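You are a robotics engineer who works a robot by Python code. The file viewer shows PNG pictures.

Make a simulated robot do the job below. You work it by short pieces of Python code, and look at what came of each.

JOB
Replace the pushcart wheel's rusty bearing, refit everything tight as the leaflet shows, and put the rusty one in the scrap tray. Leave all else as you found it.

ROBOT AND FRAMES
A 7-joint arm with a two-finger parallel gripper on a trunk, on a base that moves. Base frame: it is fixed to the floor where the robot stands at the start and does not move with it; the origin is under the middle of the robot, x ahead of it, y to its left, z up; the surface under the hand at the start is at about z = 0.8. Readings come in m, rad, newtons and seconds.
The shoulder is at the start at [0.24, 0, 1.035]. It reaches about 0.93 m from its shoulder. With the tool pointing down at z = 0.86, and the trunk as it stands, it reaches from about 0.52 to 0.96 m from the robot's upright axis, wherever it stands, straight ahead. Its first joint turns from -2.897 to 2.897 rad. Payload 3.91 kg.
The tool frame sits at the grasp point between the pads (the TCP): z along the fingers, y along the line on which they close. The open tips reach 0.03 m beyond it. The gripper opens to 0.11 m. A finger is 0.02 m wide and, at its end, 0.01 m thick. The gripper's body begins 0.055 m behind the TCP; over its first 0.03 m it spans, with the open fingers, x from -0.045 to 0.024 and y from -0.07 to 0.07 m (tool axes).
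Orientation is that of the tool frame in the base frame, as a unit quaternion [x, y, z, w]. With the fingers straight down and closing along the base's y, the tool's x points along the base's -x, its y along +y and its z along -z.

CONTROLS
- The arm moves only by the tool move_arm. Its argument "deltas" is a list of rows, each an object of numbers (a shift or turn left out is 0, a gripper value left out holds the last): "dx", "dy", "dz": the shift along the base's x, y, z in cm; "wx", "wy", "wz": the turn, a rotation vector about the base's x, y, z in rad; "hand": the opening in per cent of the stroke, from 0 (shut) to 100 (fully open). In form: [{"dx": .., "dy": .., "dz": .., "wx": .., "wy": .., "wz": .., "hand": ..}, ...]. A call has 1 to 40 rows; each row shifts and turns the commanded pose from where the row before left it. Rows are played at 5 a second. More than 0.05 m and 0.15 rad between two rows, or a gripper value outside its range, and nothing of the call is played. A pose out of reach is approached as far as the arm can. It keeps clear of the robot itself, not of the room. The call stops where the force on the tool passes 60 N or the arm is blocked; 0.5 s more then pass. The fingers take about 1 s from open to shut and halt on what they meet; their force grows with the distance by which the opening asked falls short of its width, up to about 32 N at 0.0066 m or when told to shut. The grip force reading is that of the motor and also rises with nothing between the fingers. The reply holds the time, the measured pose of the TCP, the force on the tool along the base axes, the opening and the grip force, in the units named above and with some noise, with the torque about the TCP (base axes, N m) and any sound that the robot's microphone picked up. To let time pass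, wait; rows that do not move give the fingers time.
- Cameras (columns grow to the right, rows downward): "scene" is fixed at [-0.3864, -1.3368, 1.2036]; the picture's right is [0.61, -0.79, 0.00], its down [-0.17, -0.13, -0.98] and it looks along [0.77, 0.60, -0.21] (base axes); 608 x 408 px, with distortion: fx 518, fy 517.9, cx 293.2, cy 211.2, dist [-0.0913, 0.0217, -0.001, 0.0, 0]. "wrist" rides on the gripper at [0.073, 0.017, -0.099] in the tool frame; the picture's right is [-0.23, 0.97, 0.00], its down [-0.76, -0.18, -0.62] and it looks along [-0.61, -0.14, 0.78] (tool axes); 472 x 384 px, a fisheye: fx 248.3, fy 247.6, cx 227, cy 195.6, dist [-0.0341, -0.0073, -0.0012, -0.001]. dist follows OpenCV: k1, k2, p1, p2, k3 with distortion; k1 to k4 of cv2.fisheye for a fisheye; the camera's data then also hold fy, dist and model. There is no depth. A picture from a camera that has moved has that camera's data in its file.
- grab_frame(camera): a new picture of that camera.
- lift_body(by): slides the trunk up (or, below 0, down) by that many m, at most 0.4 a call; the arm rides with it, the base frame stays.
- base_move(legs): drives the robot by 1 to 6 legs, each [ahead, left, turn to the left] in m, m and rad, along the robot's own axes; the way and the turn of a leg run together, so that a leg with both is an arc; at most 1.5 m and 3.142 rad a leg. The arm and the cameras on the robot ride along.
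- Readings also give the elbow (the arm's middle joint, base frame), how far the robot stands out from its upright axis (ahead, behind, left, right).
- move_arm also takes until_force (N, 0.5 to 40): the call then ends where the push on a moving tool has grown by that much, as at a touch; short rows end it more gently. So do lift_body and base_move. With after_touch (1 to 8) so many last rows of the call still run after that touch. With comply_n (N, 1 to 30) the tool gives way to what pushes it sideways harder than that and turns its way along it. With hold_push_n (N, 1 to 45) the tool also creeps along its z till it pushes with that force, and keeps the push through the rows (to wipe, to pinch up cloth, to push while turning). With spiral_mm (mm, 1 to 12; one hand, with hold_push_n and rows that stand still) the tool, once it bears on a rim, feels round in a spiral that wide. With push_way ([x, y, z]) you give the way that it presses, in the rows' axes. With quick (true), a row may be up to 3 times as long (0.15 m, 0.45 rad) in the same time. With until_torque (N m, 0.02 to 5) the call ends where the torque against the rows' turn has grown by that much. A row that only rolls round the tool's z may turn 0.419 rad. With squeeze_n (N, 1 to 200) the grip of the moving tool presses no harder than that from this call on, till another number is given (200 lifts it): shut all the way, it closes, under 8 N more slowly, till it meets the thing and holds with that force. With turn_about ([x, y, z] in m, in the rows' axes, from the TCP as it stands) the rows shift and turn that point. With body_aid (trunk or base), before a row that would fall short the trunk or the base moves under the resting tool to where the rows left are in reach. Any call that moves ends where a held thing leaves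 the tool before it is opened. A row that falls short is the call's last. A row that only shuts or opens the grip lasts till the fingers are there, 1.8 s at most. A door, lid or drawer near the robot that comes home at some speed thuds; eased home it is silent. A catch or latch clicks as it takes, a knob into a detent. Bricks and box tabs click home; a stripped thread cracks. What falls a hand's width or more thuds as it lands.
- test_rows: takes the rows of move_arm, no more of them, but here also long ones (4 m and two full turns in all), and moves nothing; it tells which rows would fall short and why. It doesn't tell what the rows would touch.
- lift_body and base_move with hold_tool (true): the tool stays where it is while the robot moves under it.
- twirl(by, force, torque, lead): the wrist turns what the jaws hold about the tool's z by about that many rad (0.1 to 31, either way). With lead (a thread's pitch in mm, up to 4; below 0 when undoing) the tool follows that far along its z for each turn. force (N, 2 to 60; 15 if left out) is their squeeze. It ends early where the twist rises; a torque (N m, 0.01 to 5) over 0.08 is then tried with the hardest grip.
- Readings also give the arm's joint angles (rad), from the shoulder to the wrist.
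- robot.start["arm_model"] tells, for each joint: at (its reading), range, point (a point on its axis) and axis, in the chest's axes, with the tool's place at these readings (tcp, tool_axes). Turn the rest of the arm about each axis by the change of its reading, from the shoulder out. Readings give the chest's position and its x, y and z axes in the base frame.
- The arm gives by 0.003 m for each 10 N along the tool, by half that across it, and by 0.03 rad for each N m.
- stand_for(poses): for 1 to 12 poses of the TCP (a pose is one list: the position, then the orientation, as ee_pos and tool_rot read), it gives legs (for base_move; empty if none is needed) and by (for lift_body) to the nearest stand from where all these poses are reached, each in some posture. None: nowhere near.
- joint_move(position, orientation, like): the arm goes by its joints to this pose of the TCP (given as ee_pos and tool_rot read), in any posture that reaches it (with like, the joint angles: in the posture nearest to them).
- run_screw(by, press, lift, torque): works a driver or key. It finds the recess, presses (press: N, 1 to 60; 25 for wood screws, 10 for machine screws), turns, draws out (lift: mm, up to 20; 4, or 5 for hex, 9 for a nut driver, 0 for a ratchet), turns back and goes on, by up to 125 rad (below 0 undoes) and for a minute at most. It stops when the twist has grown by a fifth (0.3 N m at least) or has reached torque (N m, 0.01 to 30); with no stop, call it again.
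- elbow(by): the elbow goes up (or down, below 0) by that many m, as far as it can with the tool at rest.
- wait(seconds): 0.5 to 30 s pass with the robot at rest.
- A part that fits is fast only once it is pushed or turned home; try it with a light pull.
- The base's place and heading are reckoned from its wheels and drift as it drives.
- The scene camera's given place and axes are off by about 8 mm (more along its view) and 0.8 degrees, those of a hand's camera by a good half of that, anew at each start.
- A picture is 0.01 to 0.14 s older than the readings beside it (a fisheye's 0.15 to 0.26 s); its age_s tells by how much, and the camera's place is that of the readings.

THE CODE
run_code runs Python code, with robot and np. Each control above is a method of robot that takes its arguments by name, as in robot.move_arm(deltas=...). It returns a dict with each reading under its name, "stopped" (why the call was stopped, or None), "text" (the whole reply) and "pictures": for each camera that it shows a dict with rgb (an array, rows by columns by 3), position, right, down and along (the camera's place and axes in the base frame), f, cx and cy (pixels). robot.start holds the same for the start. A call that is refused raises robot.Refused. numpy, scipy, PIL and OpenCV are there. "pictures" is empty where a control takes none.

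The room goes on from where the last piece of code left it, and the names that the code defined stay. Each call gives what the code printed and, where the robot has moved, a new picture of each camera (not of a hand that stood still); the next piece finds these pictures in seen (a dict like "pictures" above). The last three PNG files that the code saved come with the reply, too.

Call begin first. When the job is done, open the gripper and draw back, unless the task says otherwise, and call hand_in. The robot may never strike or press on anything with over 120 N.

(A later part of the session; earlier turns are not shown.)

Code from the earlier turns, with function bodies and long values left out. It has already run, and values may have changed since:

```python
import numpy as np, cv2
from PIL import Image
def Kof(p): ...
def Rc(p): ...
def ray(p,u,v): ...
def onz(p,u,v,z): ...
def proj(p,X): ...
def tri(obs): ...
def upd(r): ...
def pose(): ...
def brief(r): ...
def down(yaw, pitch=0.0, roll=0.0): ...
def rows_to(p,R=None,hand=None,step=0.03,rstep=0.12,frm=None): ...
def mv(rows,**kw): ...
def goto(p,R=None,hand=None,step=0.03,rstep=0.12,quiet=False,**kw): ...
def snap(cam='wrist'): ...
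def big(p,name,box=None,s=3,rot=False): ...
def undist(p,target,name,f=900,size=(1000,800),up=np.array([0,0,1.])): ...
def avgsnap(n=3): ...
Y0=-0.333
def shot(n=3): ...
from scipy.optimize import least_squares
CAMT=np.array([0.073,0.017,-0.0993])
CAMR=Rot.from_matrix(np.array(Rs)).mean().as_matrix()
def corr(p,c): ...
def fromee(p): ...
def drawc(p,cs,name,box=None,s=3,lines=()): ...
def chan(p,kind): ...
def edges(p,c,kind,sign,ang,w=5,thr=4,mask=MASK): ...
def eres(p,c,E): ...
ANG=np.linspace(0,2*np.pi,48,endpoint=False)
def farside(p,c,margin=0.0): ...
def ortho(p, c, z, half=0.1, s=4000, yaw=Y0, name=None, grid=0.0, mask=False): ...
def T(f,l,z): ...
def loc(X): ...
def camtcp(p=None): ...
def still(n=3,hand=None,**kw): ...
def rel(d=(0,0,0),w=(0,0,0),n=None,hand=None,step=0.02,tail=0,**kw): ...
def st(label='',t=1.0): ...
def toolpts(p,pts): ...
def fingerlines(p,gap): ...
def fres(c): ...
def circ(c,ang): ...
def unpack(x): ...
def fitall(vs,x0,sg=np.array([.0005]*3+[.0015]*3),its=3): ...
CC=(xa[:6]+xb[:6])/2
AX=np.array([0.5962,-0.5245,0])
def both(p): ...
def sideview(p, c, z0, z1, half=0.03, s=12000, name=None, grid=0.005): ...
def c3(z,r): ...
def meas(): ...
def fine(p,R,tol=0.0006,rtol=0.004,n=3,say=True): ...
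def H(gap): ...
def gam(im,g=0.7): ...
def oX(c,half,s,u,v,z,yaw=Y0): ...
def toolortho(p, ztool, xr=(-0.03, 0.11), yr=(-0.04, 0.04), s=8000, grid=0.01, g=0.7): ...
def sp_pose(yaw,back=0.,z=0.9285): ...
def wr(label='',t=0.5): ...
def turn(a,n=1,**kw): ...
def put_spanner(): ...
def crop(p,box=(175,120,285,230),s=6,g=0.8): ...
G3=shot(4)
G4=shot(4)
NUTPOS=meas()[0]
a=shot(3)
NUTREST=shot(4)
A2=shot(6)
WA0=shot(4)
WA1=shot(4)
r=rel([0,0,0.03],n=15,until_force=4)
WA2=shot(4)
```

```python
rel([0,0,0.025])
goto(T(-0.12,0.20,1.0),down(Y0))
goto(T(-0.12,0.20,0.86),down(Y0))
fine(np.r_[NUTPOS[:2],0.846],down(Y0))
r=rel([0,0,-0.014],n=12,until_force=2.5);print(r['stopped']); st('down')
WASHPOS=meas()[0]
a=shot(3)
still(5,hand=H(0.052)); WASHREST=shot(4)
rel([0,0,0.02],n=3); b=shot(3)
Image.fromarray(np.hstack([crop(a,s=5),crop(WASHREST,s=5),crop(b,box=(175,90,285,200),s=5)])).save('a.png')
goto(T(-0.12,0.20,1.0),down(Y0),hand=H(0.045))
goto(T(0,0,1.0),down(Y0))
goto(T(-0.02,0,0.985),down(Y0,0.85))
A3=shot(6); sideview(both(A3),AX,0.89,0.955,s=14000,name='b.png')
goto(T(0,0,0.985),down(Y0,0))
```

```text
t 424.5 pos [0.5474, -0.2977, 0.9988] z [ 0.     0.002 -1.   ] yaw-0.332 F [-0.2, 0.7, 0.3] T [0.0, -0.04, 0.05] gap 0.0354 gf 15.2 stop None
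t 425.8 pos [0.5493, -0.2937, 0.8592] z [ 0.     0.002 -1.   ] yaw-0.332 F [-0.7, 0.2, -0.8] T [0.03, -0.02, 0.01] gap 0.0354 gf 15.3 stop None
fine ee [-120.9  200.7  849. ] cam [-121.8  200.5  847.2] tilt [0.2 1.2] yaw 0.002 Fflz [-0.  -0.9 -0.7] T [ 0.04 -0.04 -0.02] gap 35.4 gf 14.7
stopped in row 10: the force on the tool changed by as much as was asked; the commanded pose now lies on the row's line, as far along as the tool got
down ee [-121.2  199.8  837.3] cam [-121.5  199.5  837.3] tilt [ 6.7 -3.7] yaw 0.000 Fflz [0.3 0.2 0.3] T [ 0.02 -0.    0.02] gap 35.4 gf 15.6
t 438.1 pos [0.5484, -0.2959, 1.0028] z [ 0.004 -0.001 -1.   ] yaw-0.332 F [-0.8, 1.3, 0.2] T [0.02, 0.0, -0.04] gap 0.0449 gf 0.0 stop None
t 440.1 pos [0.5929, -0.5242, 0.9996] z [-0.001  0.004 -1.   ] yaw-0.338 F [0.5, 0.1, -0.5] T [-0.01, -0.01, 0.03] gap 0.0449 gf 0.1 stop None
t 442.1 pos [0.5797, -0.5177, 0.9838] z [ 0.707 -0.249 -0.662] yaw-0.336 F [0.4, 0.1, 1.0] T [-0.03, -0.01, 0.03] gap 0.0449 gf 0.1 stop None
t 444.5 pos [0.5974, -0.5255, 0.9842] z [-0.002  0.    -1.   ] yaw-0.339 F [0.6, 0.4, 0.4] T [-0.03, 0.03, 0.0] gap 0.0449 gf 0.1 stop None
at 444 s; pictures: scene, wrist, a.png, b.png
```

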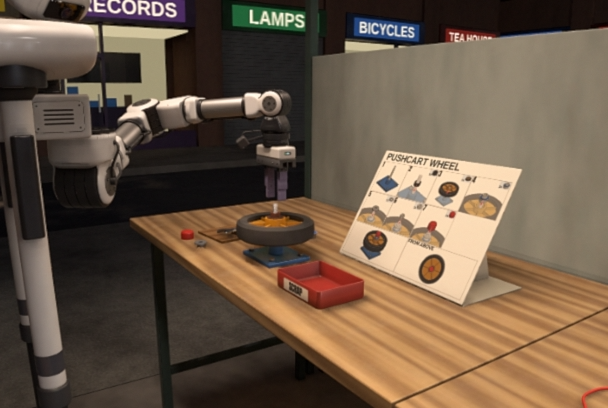

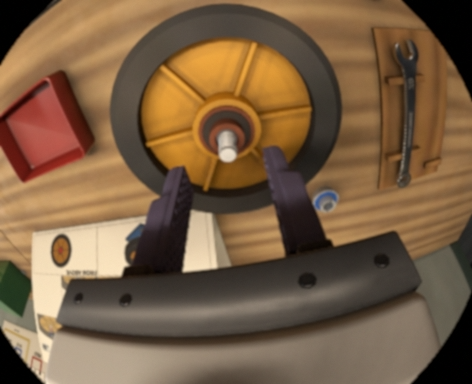

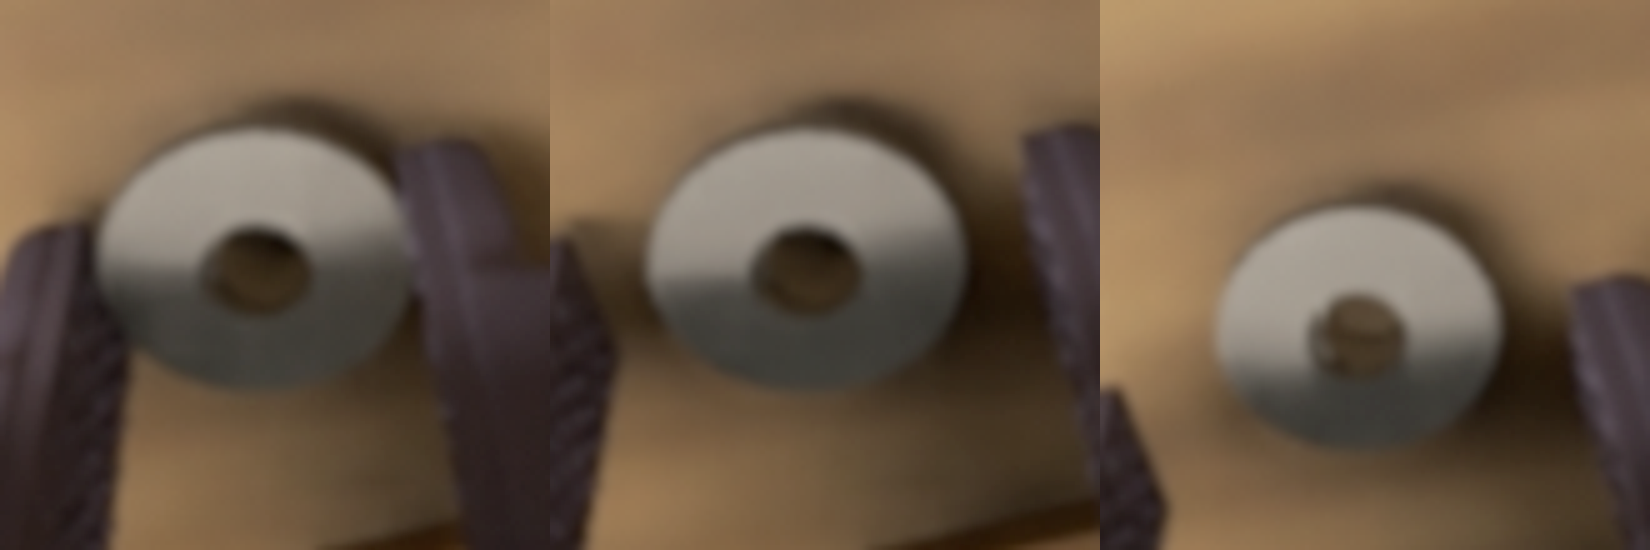

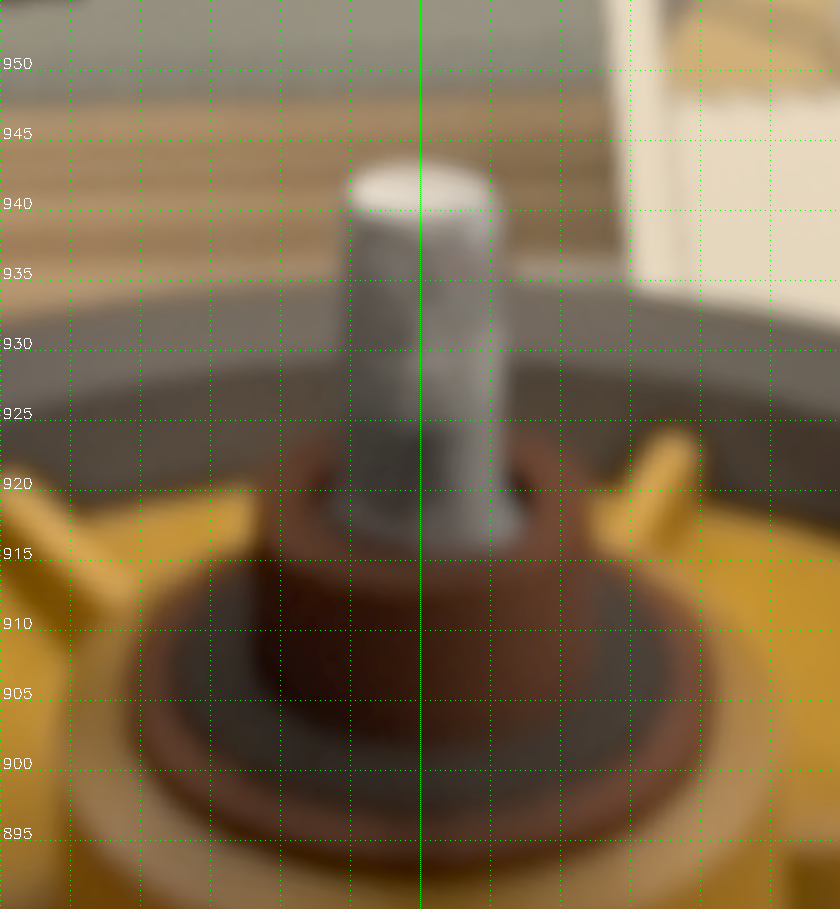

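```python
goto(T(0,0,0.955),down(Y0),hand=H(0.04),step=0.01)
fine(T(0,0,0.947),down(Y0))
rel([0,0,-0.0072],n=4,until_force=4)
fine(T(0,0,0.9398),down(Y0))
B0=shot(4)
r=still(6,hand=0,squeeze_n=200); st('grip')
B1=shot(4)
for i in range(6):
    r=rel([0,0,0.002],n=2); r2=st(i,0.5)
    if len(r['text'].split('\n'))>15: print(r['text'].split('\n')[-2:])
    if r2['ft_force'][2]<-18: break
B2=shot(4)
Image.fromarray(np.hstack([crop(e,s=5) for e in(B0,B1,B2)])).save('a.png')
```

```text
t 445.6 pos [0.5955, -0.5255, 0.9553] z [ 0.003  0.006 -1.   ] yaw-0.330 F [1.0, 0.3, -0.1] T [0.01, 0.01, 0.01] gap 0.0402 gf 0.0 stop None
fine ee [  0.7   0.8 946.1] cam [  1.    0.5 946.2] tilt [2.  4.3] yaw 0.004 Fflz [-0.5 -0.6  0.6] T [-0.    0.04 -0.02] gap 40.2 gf 0.1
fine ee [ -0.2   0.2 938.2] cam [ -0.2  -1.6 940.3] tilt [-0.1 -2.6] yaw 0.003 Fflz [ 0.1 -0.5  1.2] T [-0.02  0.    0.  ] gap 40.2 gf 0.1
grip ee [ -0.1   0.3 938.2] cam [ -0.2  -1.  939.2] tilt [-2.2 -3.6] yaw -0.004 Fflz [-0.2  1.1  0.1] T [ 0.01 -0.03  0.  ] gap 24.5 gf 31.8
0 ee [ -0.8   0.7 940.2] cam [ -1.1  -2.3 940.2] tilt [-0.8 -3.3] yaw -0.003 Fflz [-0.  -0.2 -1. ] T [-0.03  0.01  0.02] gap 24.5 gf 32.0
1 ee [  0.1   0.6 944.3] cam [ -0.9  -0.9 943. ] tilt [-1.6 -1.9] yaw -0.002 Fflz [ 0.3 -0.2 -1.2] T [-0.04 -0.01 -0.01] gap 24.5 gf 32.1
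2 ee [ -0.3  -0.3 944.9] cam [ -0.9  -1.6 945. ] tilt [-0.8 -3. ] yaw -0.002 Fflz [ 0.2 -0.3 -1.1] T [0.01 0.03 0.  ] gap 24.5 gf 31.7
3 ee [ -0.4   0.4 947.3] cam [ -0.2  -0.4 945.9] tilt [-1.8 -3.6] yaw -0.002 Fflz [-0.5  0.2 -1.4] T [ 0.03 -0.01  0.01] gap 24.5 gf 31.9
4 ee [ -0.9  -0.1 949.1] cam [ -0.6  -0.5 949.2] tilt [-2.1 -1.5] yaw -0.003 Fflz [-0.4  0.3 -1. ] T [0.03 0.01 0.03] gap 24.5 gf 31.9
5 ee [  0.4   0.6 952.3] cam [ -2.1   0.2 951.3] tilt [-3.  -1.5] yaw -0.003 Fflz [ 0.4 -0.3 -1.4] T [ 0.03 -0.01  0.01] gap 24.5 gf 31.9
at 465 s; pictures: scene, wrist, a.png
```

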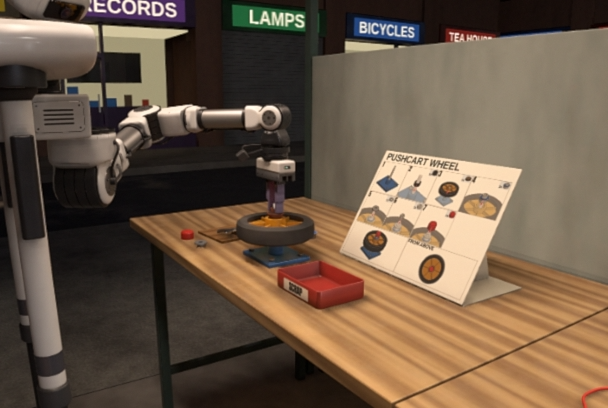

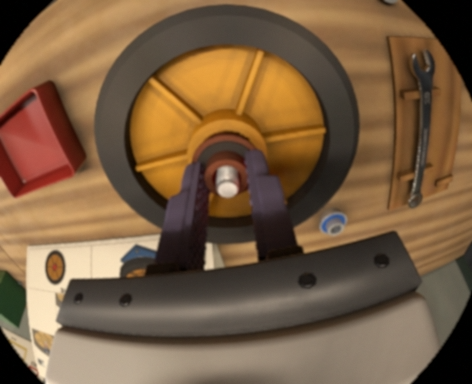

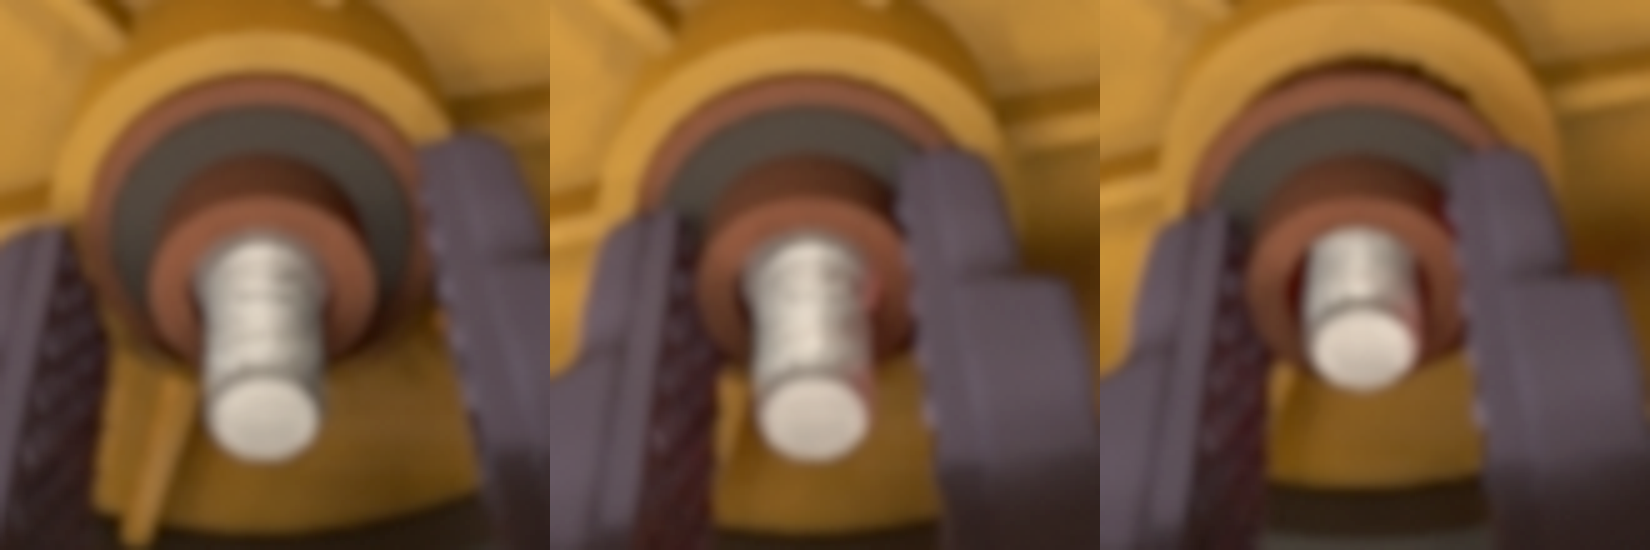

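```python
r=rel([0,0,0.025],n=12,until_force=5);print(r['stopped']); st()
B3=shot(4)
r=rel([0,0,0.025],n=12,until_force=5);print(r['stopped']); st()
B4=shot(4)
r=rel([0,0,0.02]); 
Image.fromarray(np.hstack([crop(e,box=(175,90,285,220),s=5) for e in(B3,B4)])).save('a.png')
r=goto(T(-0.05,-0.26,1.0),down(Y0)); print(r['joint angles'])
r=goto(T(-0.05,-0.26,0.93),down(Y0))
TR=shot(3)
ortho(both(TR),T(-0.05,-0.26,0),0.803,0.12,4000,name='b.png',grid=0.02)
```

```text
None
 ee [ -0.6  -0.  978.1] cam [ -0.1  -0.3 976.3] tilt [-2.6 -2.4] yaw -0.003 Fflz [ 0.4  0.1 -0.5] T [ 0.03 -0.01  0.01] gap 24.5 gf 31.9
None
 ee [   0.6   -0.4 1001.3] cam [  -0.    -1.4 1002.2] tilt [-0.3 -3.5] yaw -0.002 Fflz [ 0.  -0.4 -0.5] T [ 0.03  0.01 -0.03] gap 24.5 gf 31.8
t 476.8 pos [0.4637, -0.7497, 0.9981] z [-0.002 -0.002 -1.   ] yaw-0.336 F [-0.1, -0.6, -1.8] T [-0.04, -0.01, 0.02] gap 0.0245 gf 31.6 stop None
[-0.36, 1.941, 1.431, 1.772, 1.178, 1.625, 1.691]
t 477.9 pos [0.464, -0.754, 0.9314] z [-0.    -0.002 -1.   ] yaw-0.325 F [-0.3, 0.2, -0.9] T [-0.01, -0.02, 0.0] gap 0.0245 gf 31.9 stop None
at 478 s; pictures: scene, wrist, a.png, b.png
```

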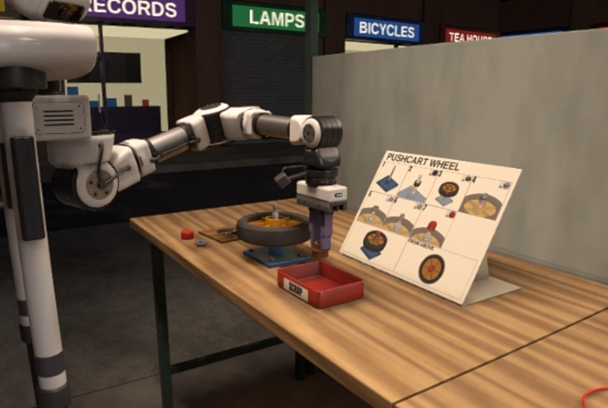

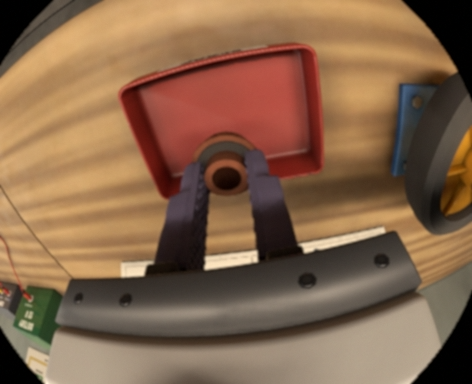

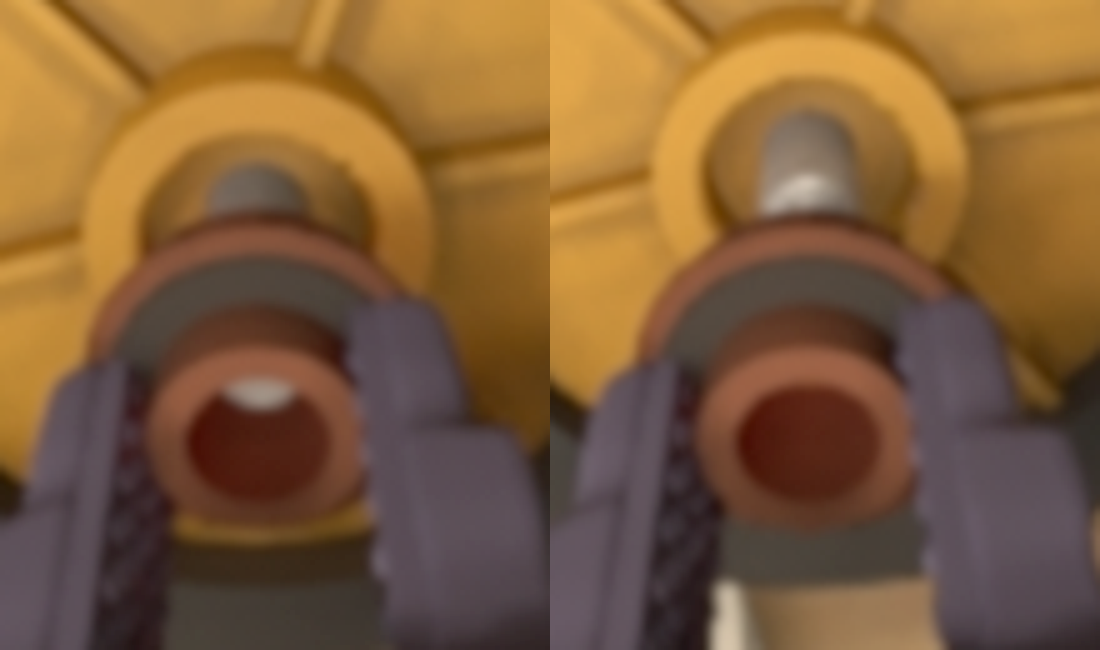

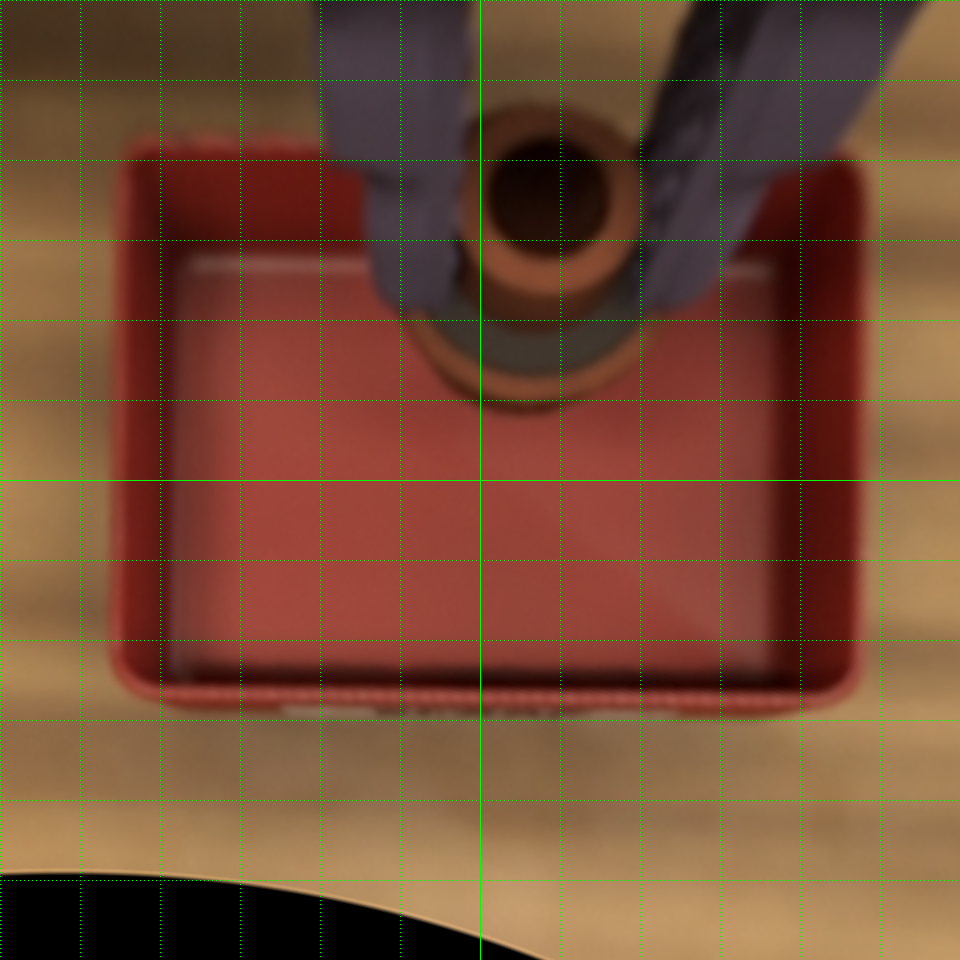

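```python
goto(T(-0.05,-0.26,0.865),down(Y0),step=0.02)
r=rel([0,0,-0.03],n=15,until_force=2.5);print(r['stopped']); st('down')
still(5,hand=H(0.045)); a=shot(3)
rel([0,0,0.04],n=4)
goto(T(-0.05,-0.26,1.0),down(Y0))
b=shot(2)
goto(T(0,0,1.0),down(Y0)); goto(T(0,0,0.985),down(Y0))
HUB=shot(5)
Image.fromarray(np.hstack([crop(a,s=5),crop(b,box=(175,50,285,160),s=5),crop(HUB,box=(175,70,285,180),s=5)])).save('a.png')
goto(T(0.12,0.07,1.0),down(Y0))
r=goto(T(0.185,0.112,0.97),down(Y0)); print(r['joint angles'])
r=goto(T(0.185,0.112,0.89),down(Y0)); print(r['joint angles'])
NB0=shot(5)
ortho(both(NB0),T(0.185,0.112,0),0.815,0.04,10000,name='b.png',grid=0.005)
```

```text
t 479.6 pos [0.4639, -0.7546, 0.8644] z [ 0.005  0.005 -1.   ] yaw-0.336 F [0.1, -0.6, -1.4] T [0.0, -0.02, 0.0] gap 0.0245 gf 31.6 stop None
stopped in row 8: the force on the tool changed by as much as was asked; the commanded pose now lies on the row's line, as far along as the tool got
down ee [ -50.6 -262.9  851.8] cam [ -50.  -263.2  853. ] tilt [0.6 5.9] yaw -0.002 Fflz [ 0.1  0.1 -0.2] T [-0.01  0.03  0.04] gap 24.5 gf 32.1
t 487.5 pos [0.4645, -0.755, 1.0] z [-0.003 -0.004 -1.   ] yaw-0.336 F [-0.3, 0.2, -0.2] T [0.03, -0.03, -0.02] gap 0.0451 gf 0.0 stop None
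t 490.2 pos [0.593, -0.5248, 1.0006] z [ 0.001 -0.004 -1.   ] yaw-0.330 F [-0.2, -0.2, 0.2] T [0.0, 0.0, 0.0] gap 0.0451 gf 0.1 stop None
t 490.8 pos [0.5959, -0.5227, 0.9826] z [-0.003  0.007 -1.   ] yaw-0.327 F [0.1, 0.3, -0.8] T [0.02, 0.01, -0.04] gap 0.0451 gf 0.1 stop None
t 492.7 pos [0.7326, -0.4988, 1.0035] z [-0.007 -0.005 -1.   ] yaw-0.338 F [0.3, 0.0, -1.0] T [-0.02, -0.01, -0.01] gap 0.0451 gf 0.1 stop None
t 493.8 pos [0.8084, -0.4773, 0.9695] z [ 0.  0. -1.] yaw-0.338 F [0.0, 0.3, 0.7] T [-0.02, -0.01, -0.02] gap 0.0451 gf 0.1 stop None
[-0.693, 1.77, 1.489, 1.044, 1.438, 1.742, 2.773]
t 494.8 pos [0.8083, -0.4782, 0.8885] z [ 0.005  0.003 -1.   ] yaw-0.330 F [-0.1, -1.0, 0.1] T [0.01, 0.01, 0.02] gap 0.0451 gf 0.1 stop None
[-0.724, 1.669, 1.55, 1.127, 1.497, 1.63, 2.728]
at 495 s; pictures: scene, wrist, a.png, b.png
```

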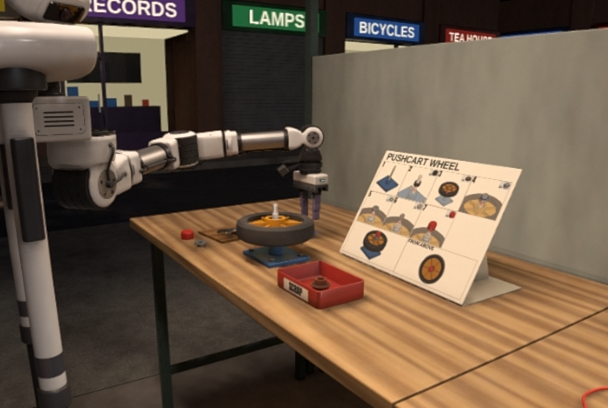

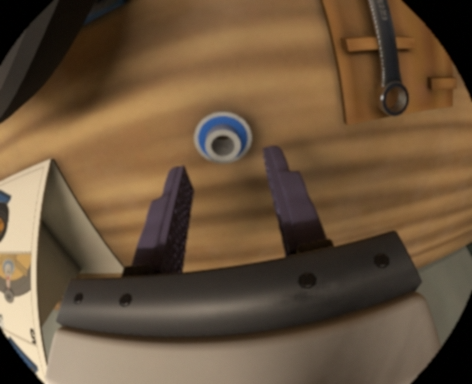

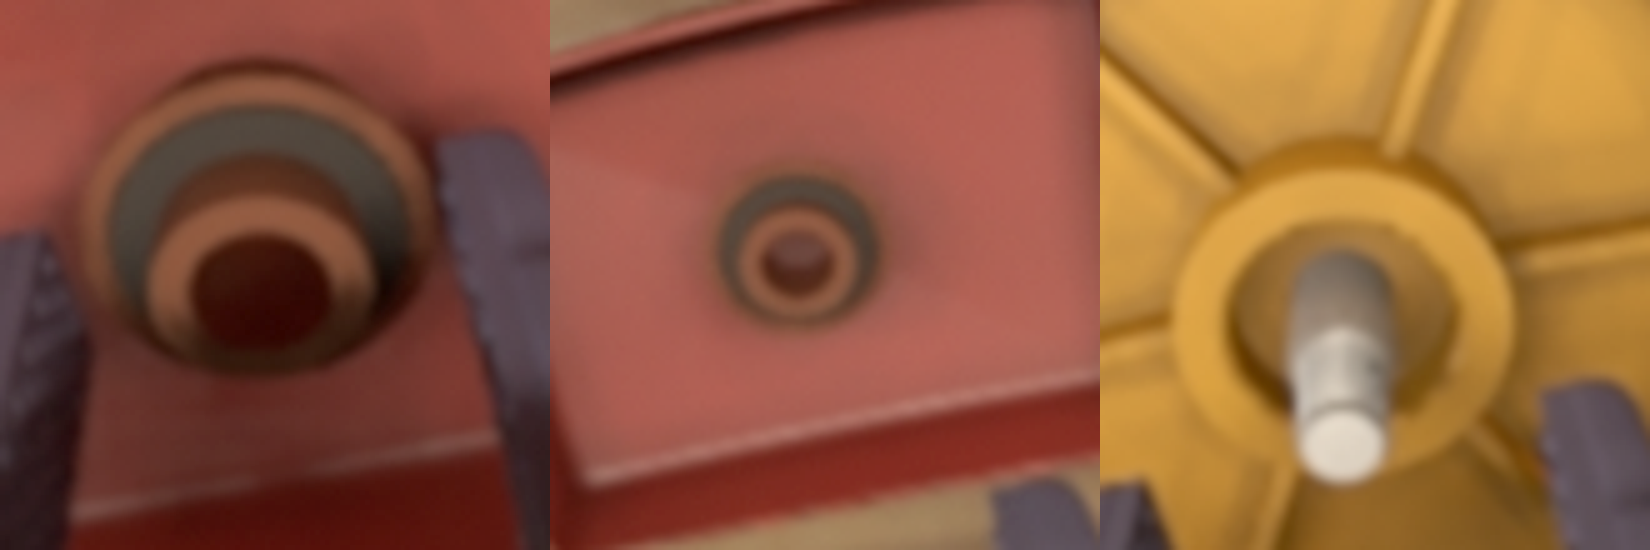

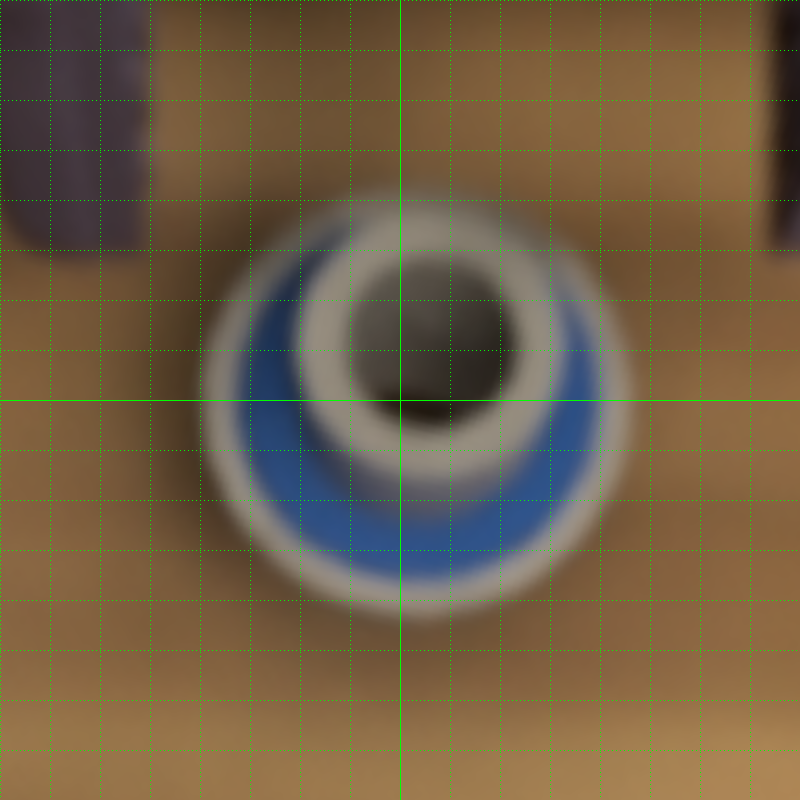

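```python
def tcam(p):
    q=dict(p);q['position']=CAMT;q['right'],q['down'],q['along']=CAMR[:,0],CAMR[:,1],CAMR[:,2];return corr(q,CC)
def fitc(q,c,kind,sign,ang=ANG,freeR=True,w=4,thr=2):
    c=list(c)
    for it in range(4):
        E=edges(q,c,kind,sign,ang,w if it<2 else 2,thr=thr,mask=None)
        s=least_squares(lambda x:eres(q,[x[0],x[1],c[2],x[2] if freeR else c[3]],E)/0.3,[c[0],c[1],c[3]],loss='cauchy',x_scale=1e-3)
        c=[s.x[0],s.x[1],c[2],s.x[2] if freeR else c[3]]
    return np.array(c),len(E),np.median(abs(s.fun))*0.3
goto(T(0.1843,0.1103,0.87),down(Y0),hand=H(0.04))
fine(T(0.1843,0.1103,0.865),down(Y0))
rel([0,0,-0.0155],n=6,until_force=4)
fine(T(0.1843,0.1103,0.849),down(Y0))
NB1=shot(4)
cr=fitc(tcam(a),[0,0,0.02,0.008],'R',1); print('rusty bore',cr)
cn=fitc(tcam(NB1),[0,0,0.0205,0.008],'L',1); print('new bore',cn)
Image.fromarray(np.hstack([drawc(tcam(a),[cr[0]],None,box=(175,120,285,230),s=6),drawc(tcam(NB1),[cn[0]],None,box=(175,120,285,230),s=6)])).save('a.png')
```

```text
t 496.2 pos [0.8056, -0.4803, 0.8699] z [ 0.002  0.002 -1.   ] yaw-0.332 F [0.6, 0.1, 0.1] T [0.03, 0.04, 0.01] gap 0.0401 gf 0.1 stop None
fine ee [185.  110.2 865.1] cam [184.8 109.3 865.8] tilt [1.2 4.3] yaw -0.005 Fflz [ 0.6  0.2 -0.3] T [ 0.06  0.   -0.01] gap 40.1 gf 0.0
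fine ee [184.9 111.3 848.5] cam [184.5 111.  847.9] tilt [ 2.5 -3.5] yaw -0.002 Fflz [ 0.  -0.4  0.3] T [-0.02 -0.01  0.01] gap 40.1 gf 0.0
rusty bore (array([0.0011, 0.0004, 0.02  , 0.0078]), 32, np.float64(0.05293125231178054))
new bore (array([ 0.0004, -0.0006,  0.0205,  0.0079]), 48, np.float64(0.03449251816226818))
at 506 s; pictures: scene, wrist, a.png
```

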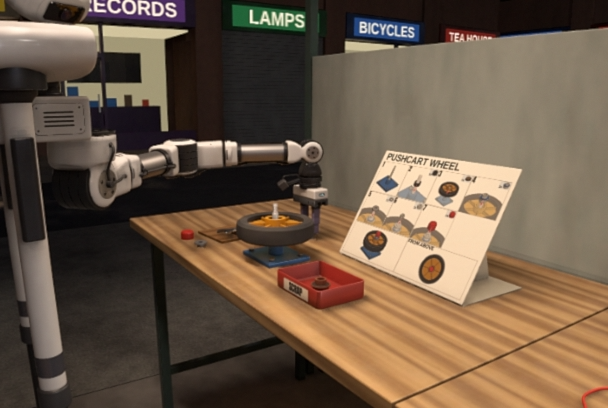

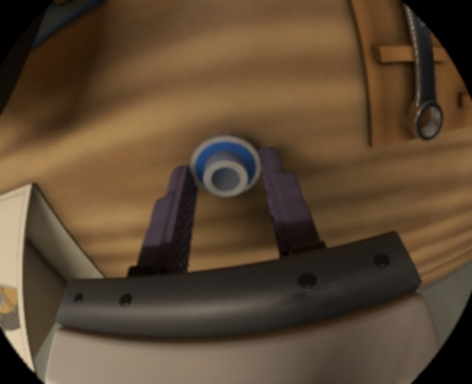

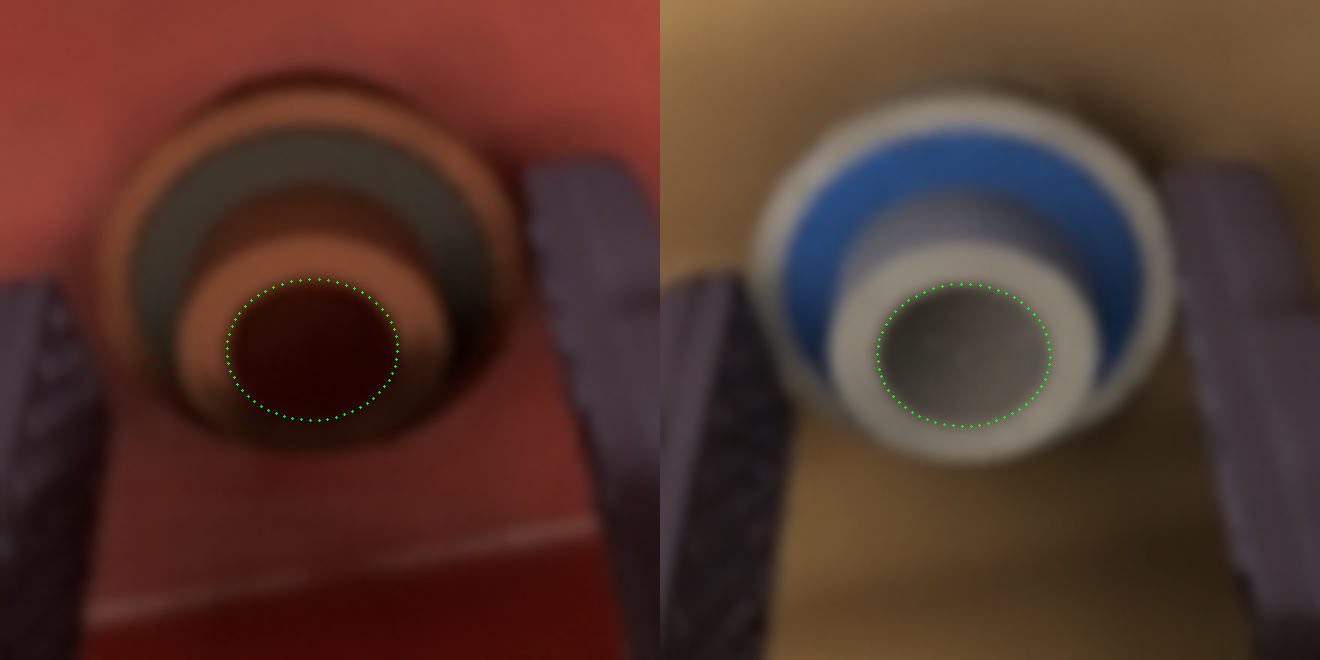

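```python
r=still(7,hand=0,squeeze_n=25); st('grip')
rel([0,0,0.02],n=4); st()
goto(T(0.1843,0.1103,1.02),down(Y0))
goto(T(0,0,1.02),down(Y0))
fine(T(0,0,1.0),down(Y0))
NB2=shot(4)
cn=fitc(tcam(NB2),[0,0,0.02,0.008],'L',1); print('new bore',cn)
print('rusty',fitc(tcam(B4),[0,0,0.02,0.008],'R',1))
def hubfit(p,show=False):
    # hub's pocket edge, in the tool frame, from the side that the camera sees
    z=both(p)['position'][2]-0.0926-0.905
    A_=np.linspace(-1.5,1.5,30)
    c,n,m=fitc(tcam(p),[0,0,z,0.0175],'L',1,A_,freeR=False)
    return c,n,m
print(hubfit(B4),hubfit(NB2),hubfit(HUB))
Image.fromarray(np.hstack([crop(e,box=(175,80,285,210),s=6) for e in(B4,NB2)])).save('a.png')
```

```text
grip ee [184.9 111.2 848.7] cam [184.6 110.9 848.1] tilt [ 2.5 -4.3] yaw -0.002 Fflz [-0.2  0.5  1.1] T [-0.02  0.02 -0.03] gap 24.1 gf 24.9
 ee [185.4 110.8 869.5] cam [185.5 109.6 869.3] tilt [ 1.  -3.7] yaw -0.002 Fflz [ 0.6  0.  -1. ] T [0.02 0.01 0.03] gap 24.1 gf 24.8
t 513.1 pos [0.8072, -0.4786, 1.0193] z [ 0.001 -0.004 -1.   ] yaw-0.334 F [0.0, -0.4, -2.9] T [0.03, 0.01, -0.06] gap 0.0241 gf 25.5 stop None
t 515.2 pos [0.5957, -0.5268, 1.0207] z [-0.001  0.004 -1.   ] yaw-0.336 F [-0.2, -0.2, -0.6] T [0.03, 0.01, 0.04] gap 0.0241 gf 25.7 stop None
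fine ee [ -0.5   0.2 999.6] cam [ -1.7  -1.3 999.9] tilt [-1.8  2.2] yaw -0.002 Fflz [ 0.3 -0.9 -1.6] T [-0.01 -0.    0.03] gap 24.1 gf 24.9
new bore (array([0.0007, 0.0003, 0.02  , 0.0078]), 48, np.float64(0.06743302434116973))
rusty (array([0.001 , 0.0002, 0.02  , 0.0079]), 48, np.float64(0.054428980615710186))
(array([0.0019, 0.001 , 0.0968, 0.0175]), 30, np.float64(0.17808077381342177)) (array([ 0.0005, -0.0002,  0.0949,  0.0175]), 30, np.float64(0.2122806986565056)) (array([ 0.0019, -0.0018,  0.0782,  0.0175]), 30, np.float64(0.17087404309525275))
at 520 s; pictures: scene, wrist, a.png
```

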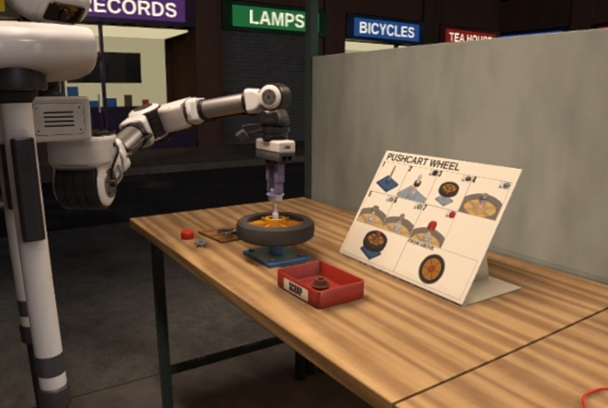

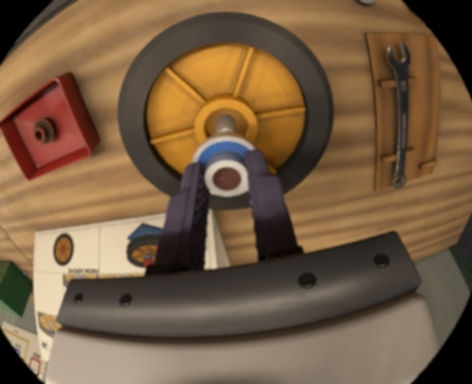

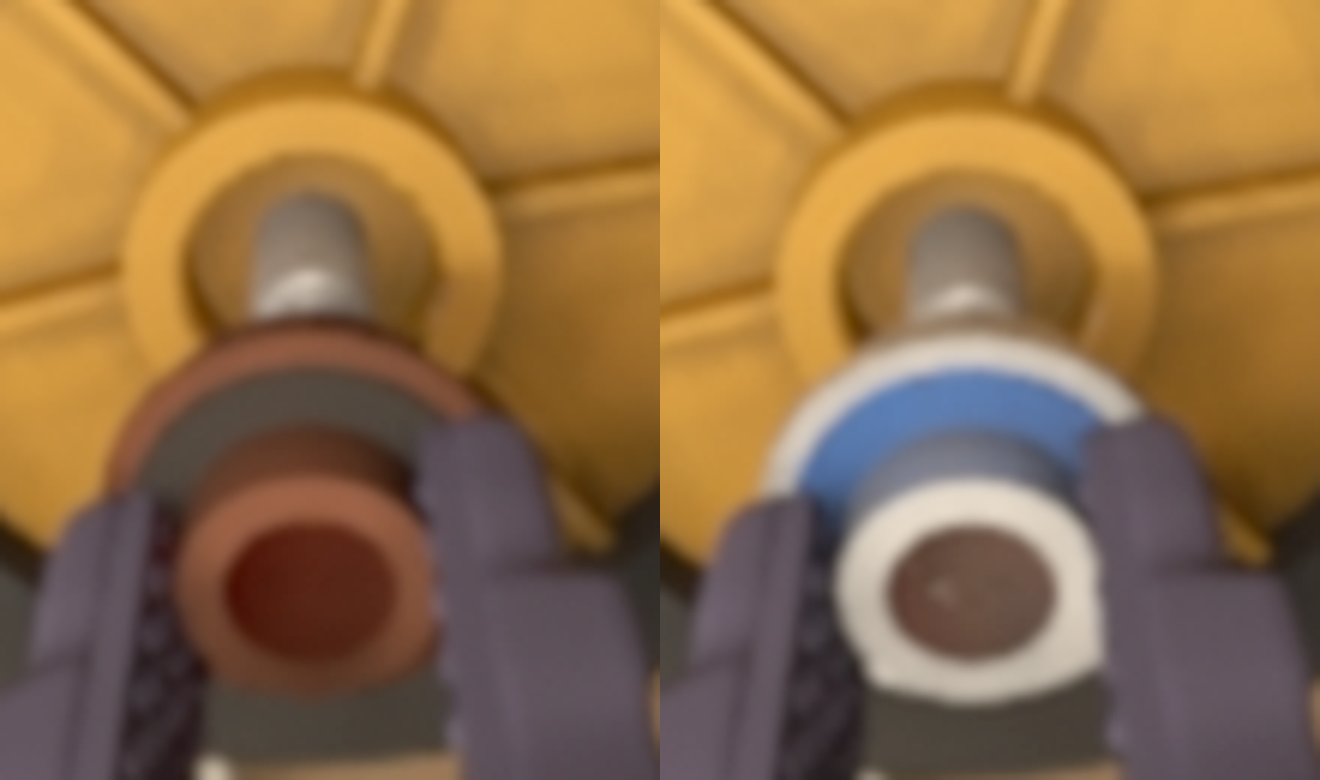

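```python
r=rel([0,0,-0.025],n=12,until_force=3);print(r['stopped']); st()
if not r['stopped']:
    r=rel([0,0,-0.02],n=14,until_force=4);print(r['stopped']); st()
if not r['stopped']:
    r=rel([0,0,-0.02],n=14,until_force=5);print(r['text'].split('\n')[-2:]); st()
NB3=shot(4)
Image.fromarray(np.hstack([crop(e,box=(175,110,285,230),s=6) for e in(B1,NB3)])).save('a.png')
```

```text
None
 ee [ -0.5   0.7 974.5] cam [ -0.2  -0.4 975.8] tilt [-1.   3.7] yaw -0.003 Fflz [-0.6 -0.1 -1.1] T [ 0.01  0.   -0.01] gap 24.1 gf 25.4
None
 ee [ -0.5  -0.1 955.5] cam [ -1.8  -0.9 954.8] tilt [-1.9  3.6] yaw -0.001 Fflz [-0.2 -0.1 -0.8] T [ 0.    0.   -0.05] gap 24.1 gf 25.3
['chest axes: [[0.9443, -0.3292, 0.0], [0.3292, 0.9443, 0.0], [0.0, 0.0, 1.0]]', "stopped in row 14: the force on the tool changed by as much as was asked; the commanded pose now lies on the row's line, as far along as the tool got"]
 ee [ -0.1   1.3 940.6] cam [ -1.2  -0.9 940.9] tilt [-1.5  3.8] yaw -0.003 Fflz [-1.2 -0.3  0.3] T [ 0.   -0.01  0.  ] gap 24.1 gf 25.3
at 532 s; pictures: scene, wrist, a.png
```

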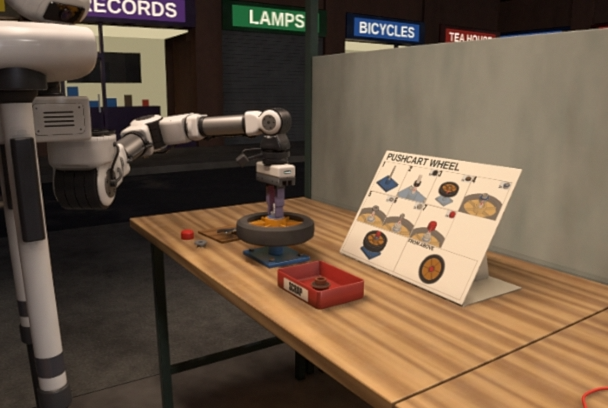

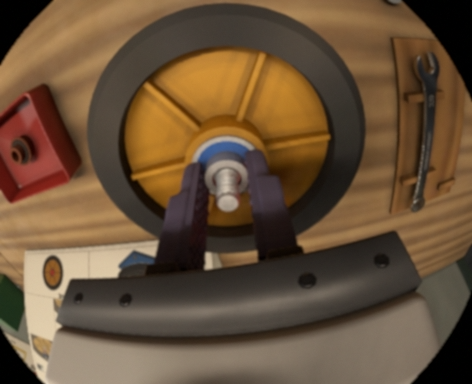

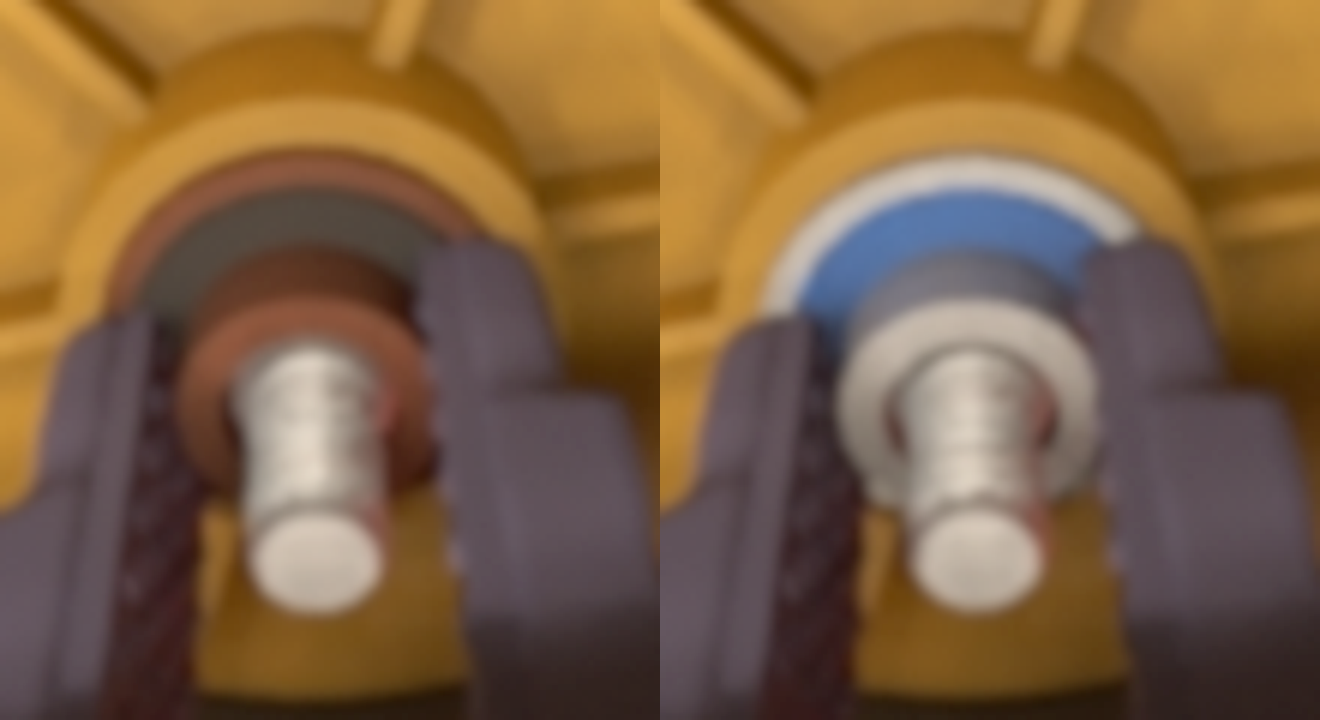

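```python
for i in range(3):
    r=rel([0,0,-0.0018],n=2); 
    print([l for l in r['text'].split('\n') if 'sound' in l or 'click' in l or 'heard' in l]); r2=st(i)
    if r2['ft_force'][2]>14: break
NB4=shot(4)
rel([0,0,0.004],n=2); st()
still(5,hand=H(0.05))
NB5=shot(4)
rel([0,0,0.05],n=5)
goto(T(-0.02,0,0.985),down(Y0,0.85))
A4=shot(6); Image.fromarray(np.hstack([sideview(both(e),AX,0.89,0.955,s=12000) for e in (A3,A4)])).save('b.png')
goto(T(0,0,1.0),down(Y0,0))
Image.fromarray(np.hstack([crop(e,box=(175,110,285,230),s=5) for e in(B0,NB4,NB5)])).save('a.png')
```

```text
[]
0 ee [ -0.1   1.3 940.4] cam [ -1.4  -0.6 939.7] tilt [0.8 1. ] yaw -0.002 Fflz [-0.1 -0.1  4.2] T [-0.08 -0.01 -0.02] gap 24.1 gf 25.0
[]
1 ee [ -0.6   1.7 940.3] cam [ -1.2   0.7 940.7] tilt [ 2.4 -0.6] yaw -0.003 Fflz [ 0.2 -0.6  6.8] T [-0.1  -0.07 -0.02] gap 24.1 gf 24.5
[]
2 ee [ -0.4   1.5 940.2] cam [ -1.9  -0.  940.3] tilt [2.2 1.3] yaw -0.002 Fflz [ 0.5 -1.  10.8] T [-0.04 -0.01 -0.03] gap 24.1 gf 25.1
 ee [ -0.3   1.6 940.3] cam [ -1.9  -0.  940.4] tilt [0.5 1.8] yaw -0.003 Fflz [0.5 0.2 2.2] T [-0.03 -0.01 -0.03] gap 24.1 gf 24.7
t 544.7 pos [0.5793, -0.5173, 0.9838] z [ 0.712 -0.241 -0.66 ] yaw-0.326 F [0.7, 0.1, 0.4] T [-0.01, -0.03, 0.01] gap 0.0501 gf 0.0 stop None
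t 547.2 pos [0.5947, -0.5258, 0.9995] z [-0.004  0.003 -1.   ] yaw-0.334 F [0.9, 0.4, -0.3] T [-0.03, -0.01, 0.01] gap 0.0501 gf 0.0 stop None
at 547 s; pictures: scene, wrist, b.png, a.png
```

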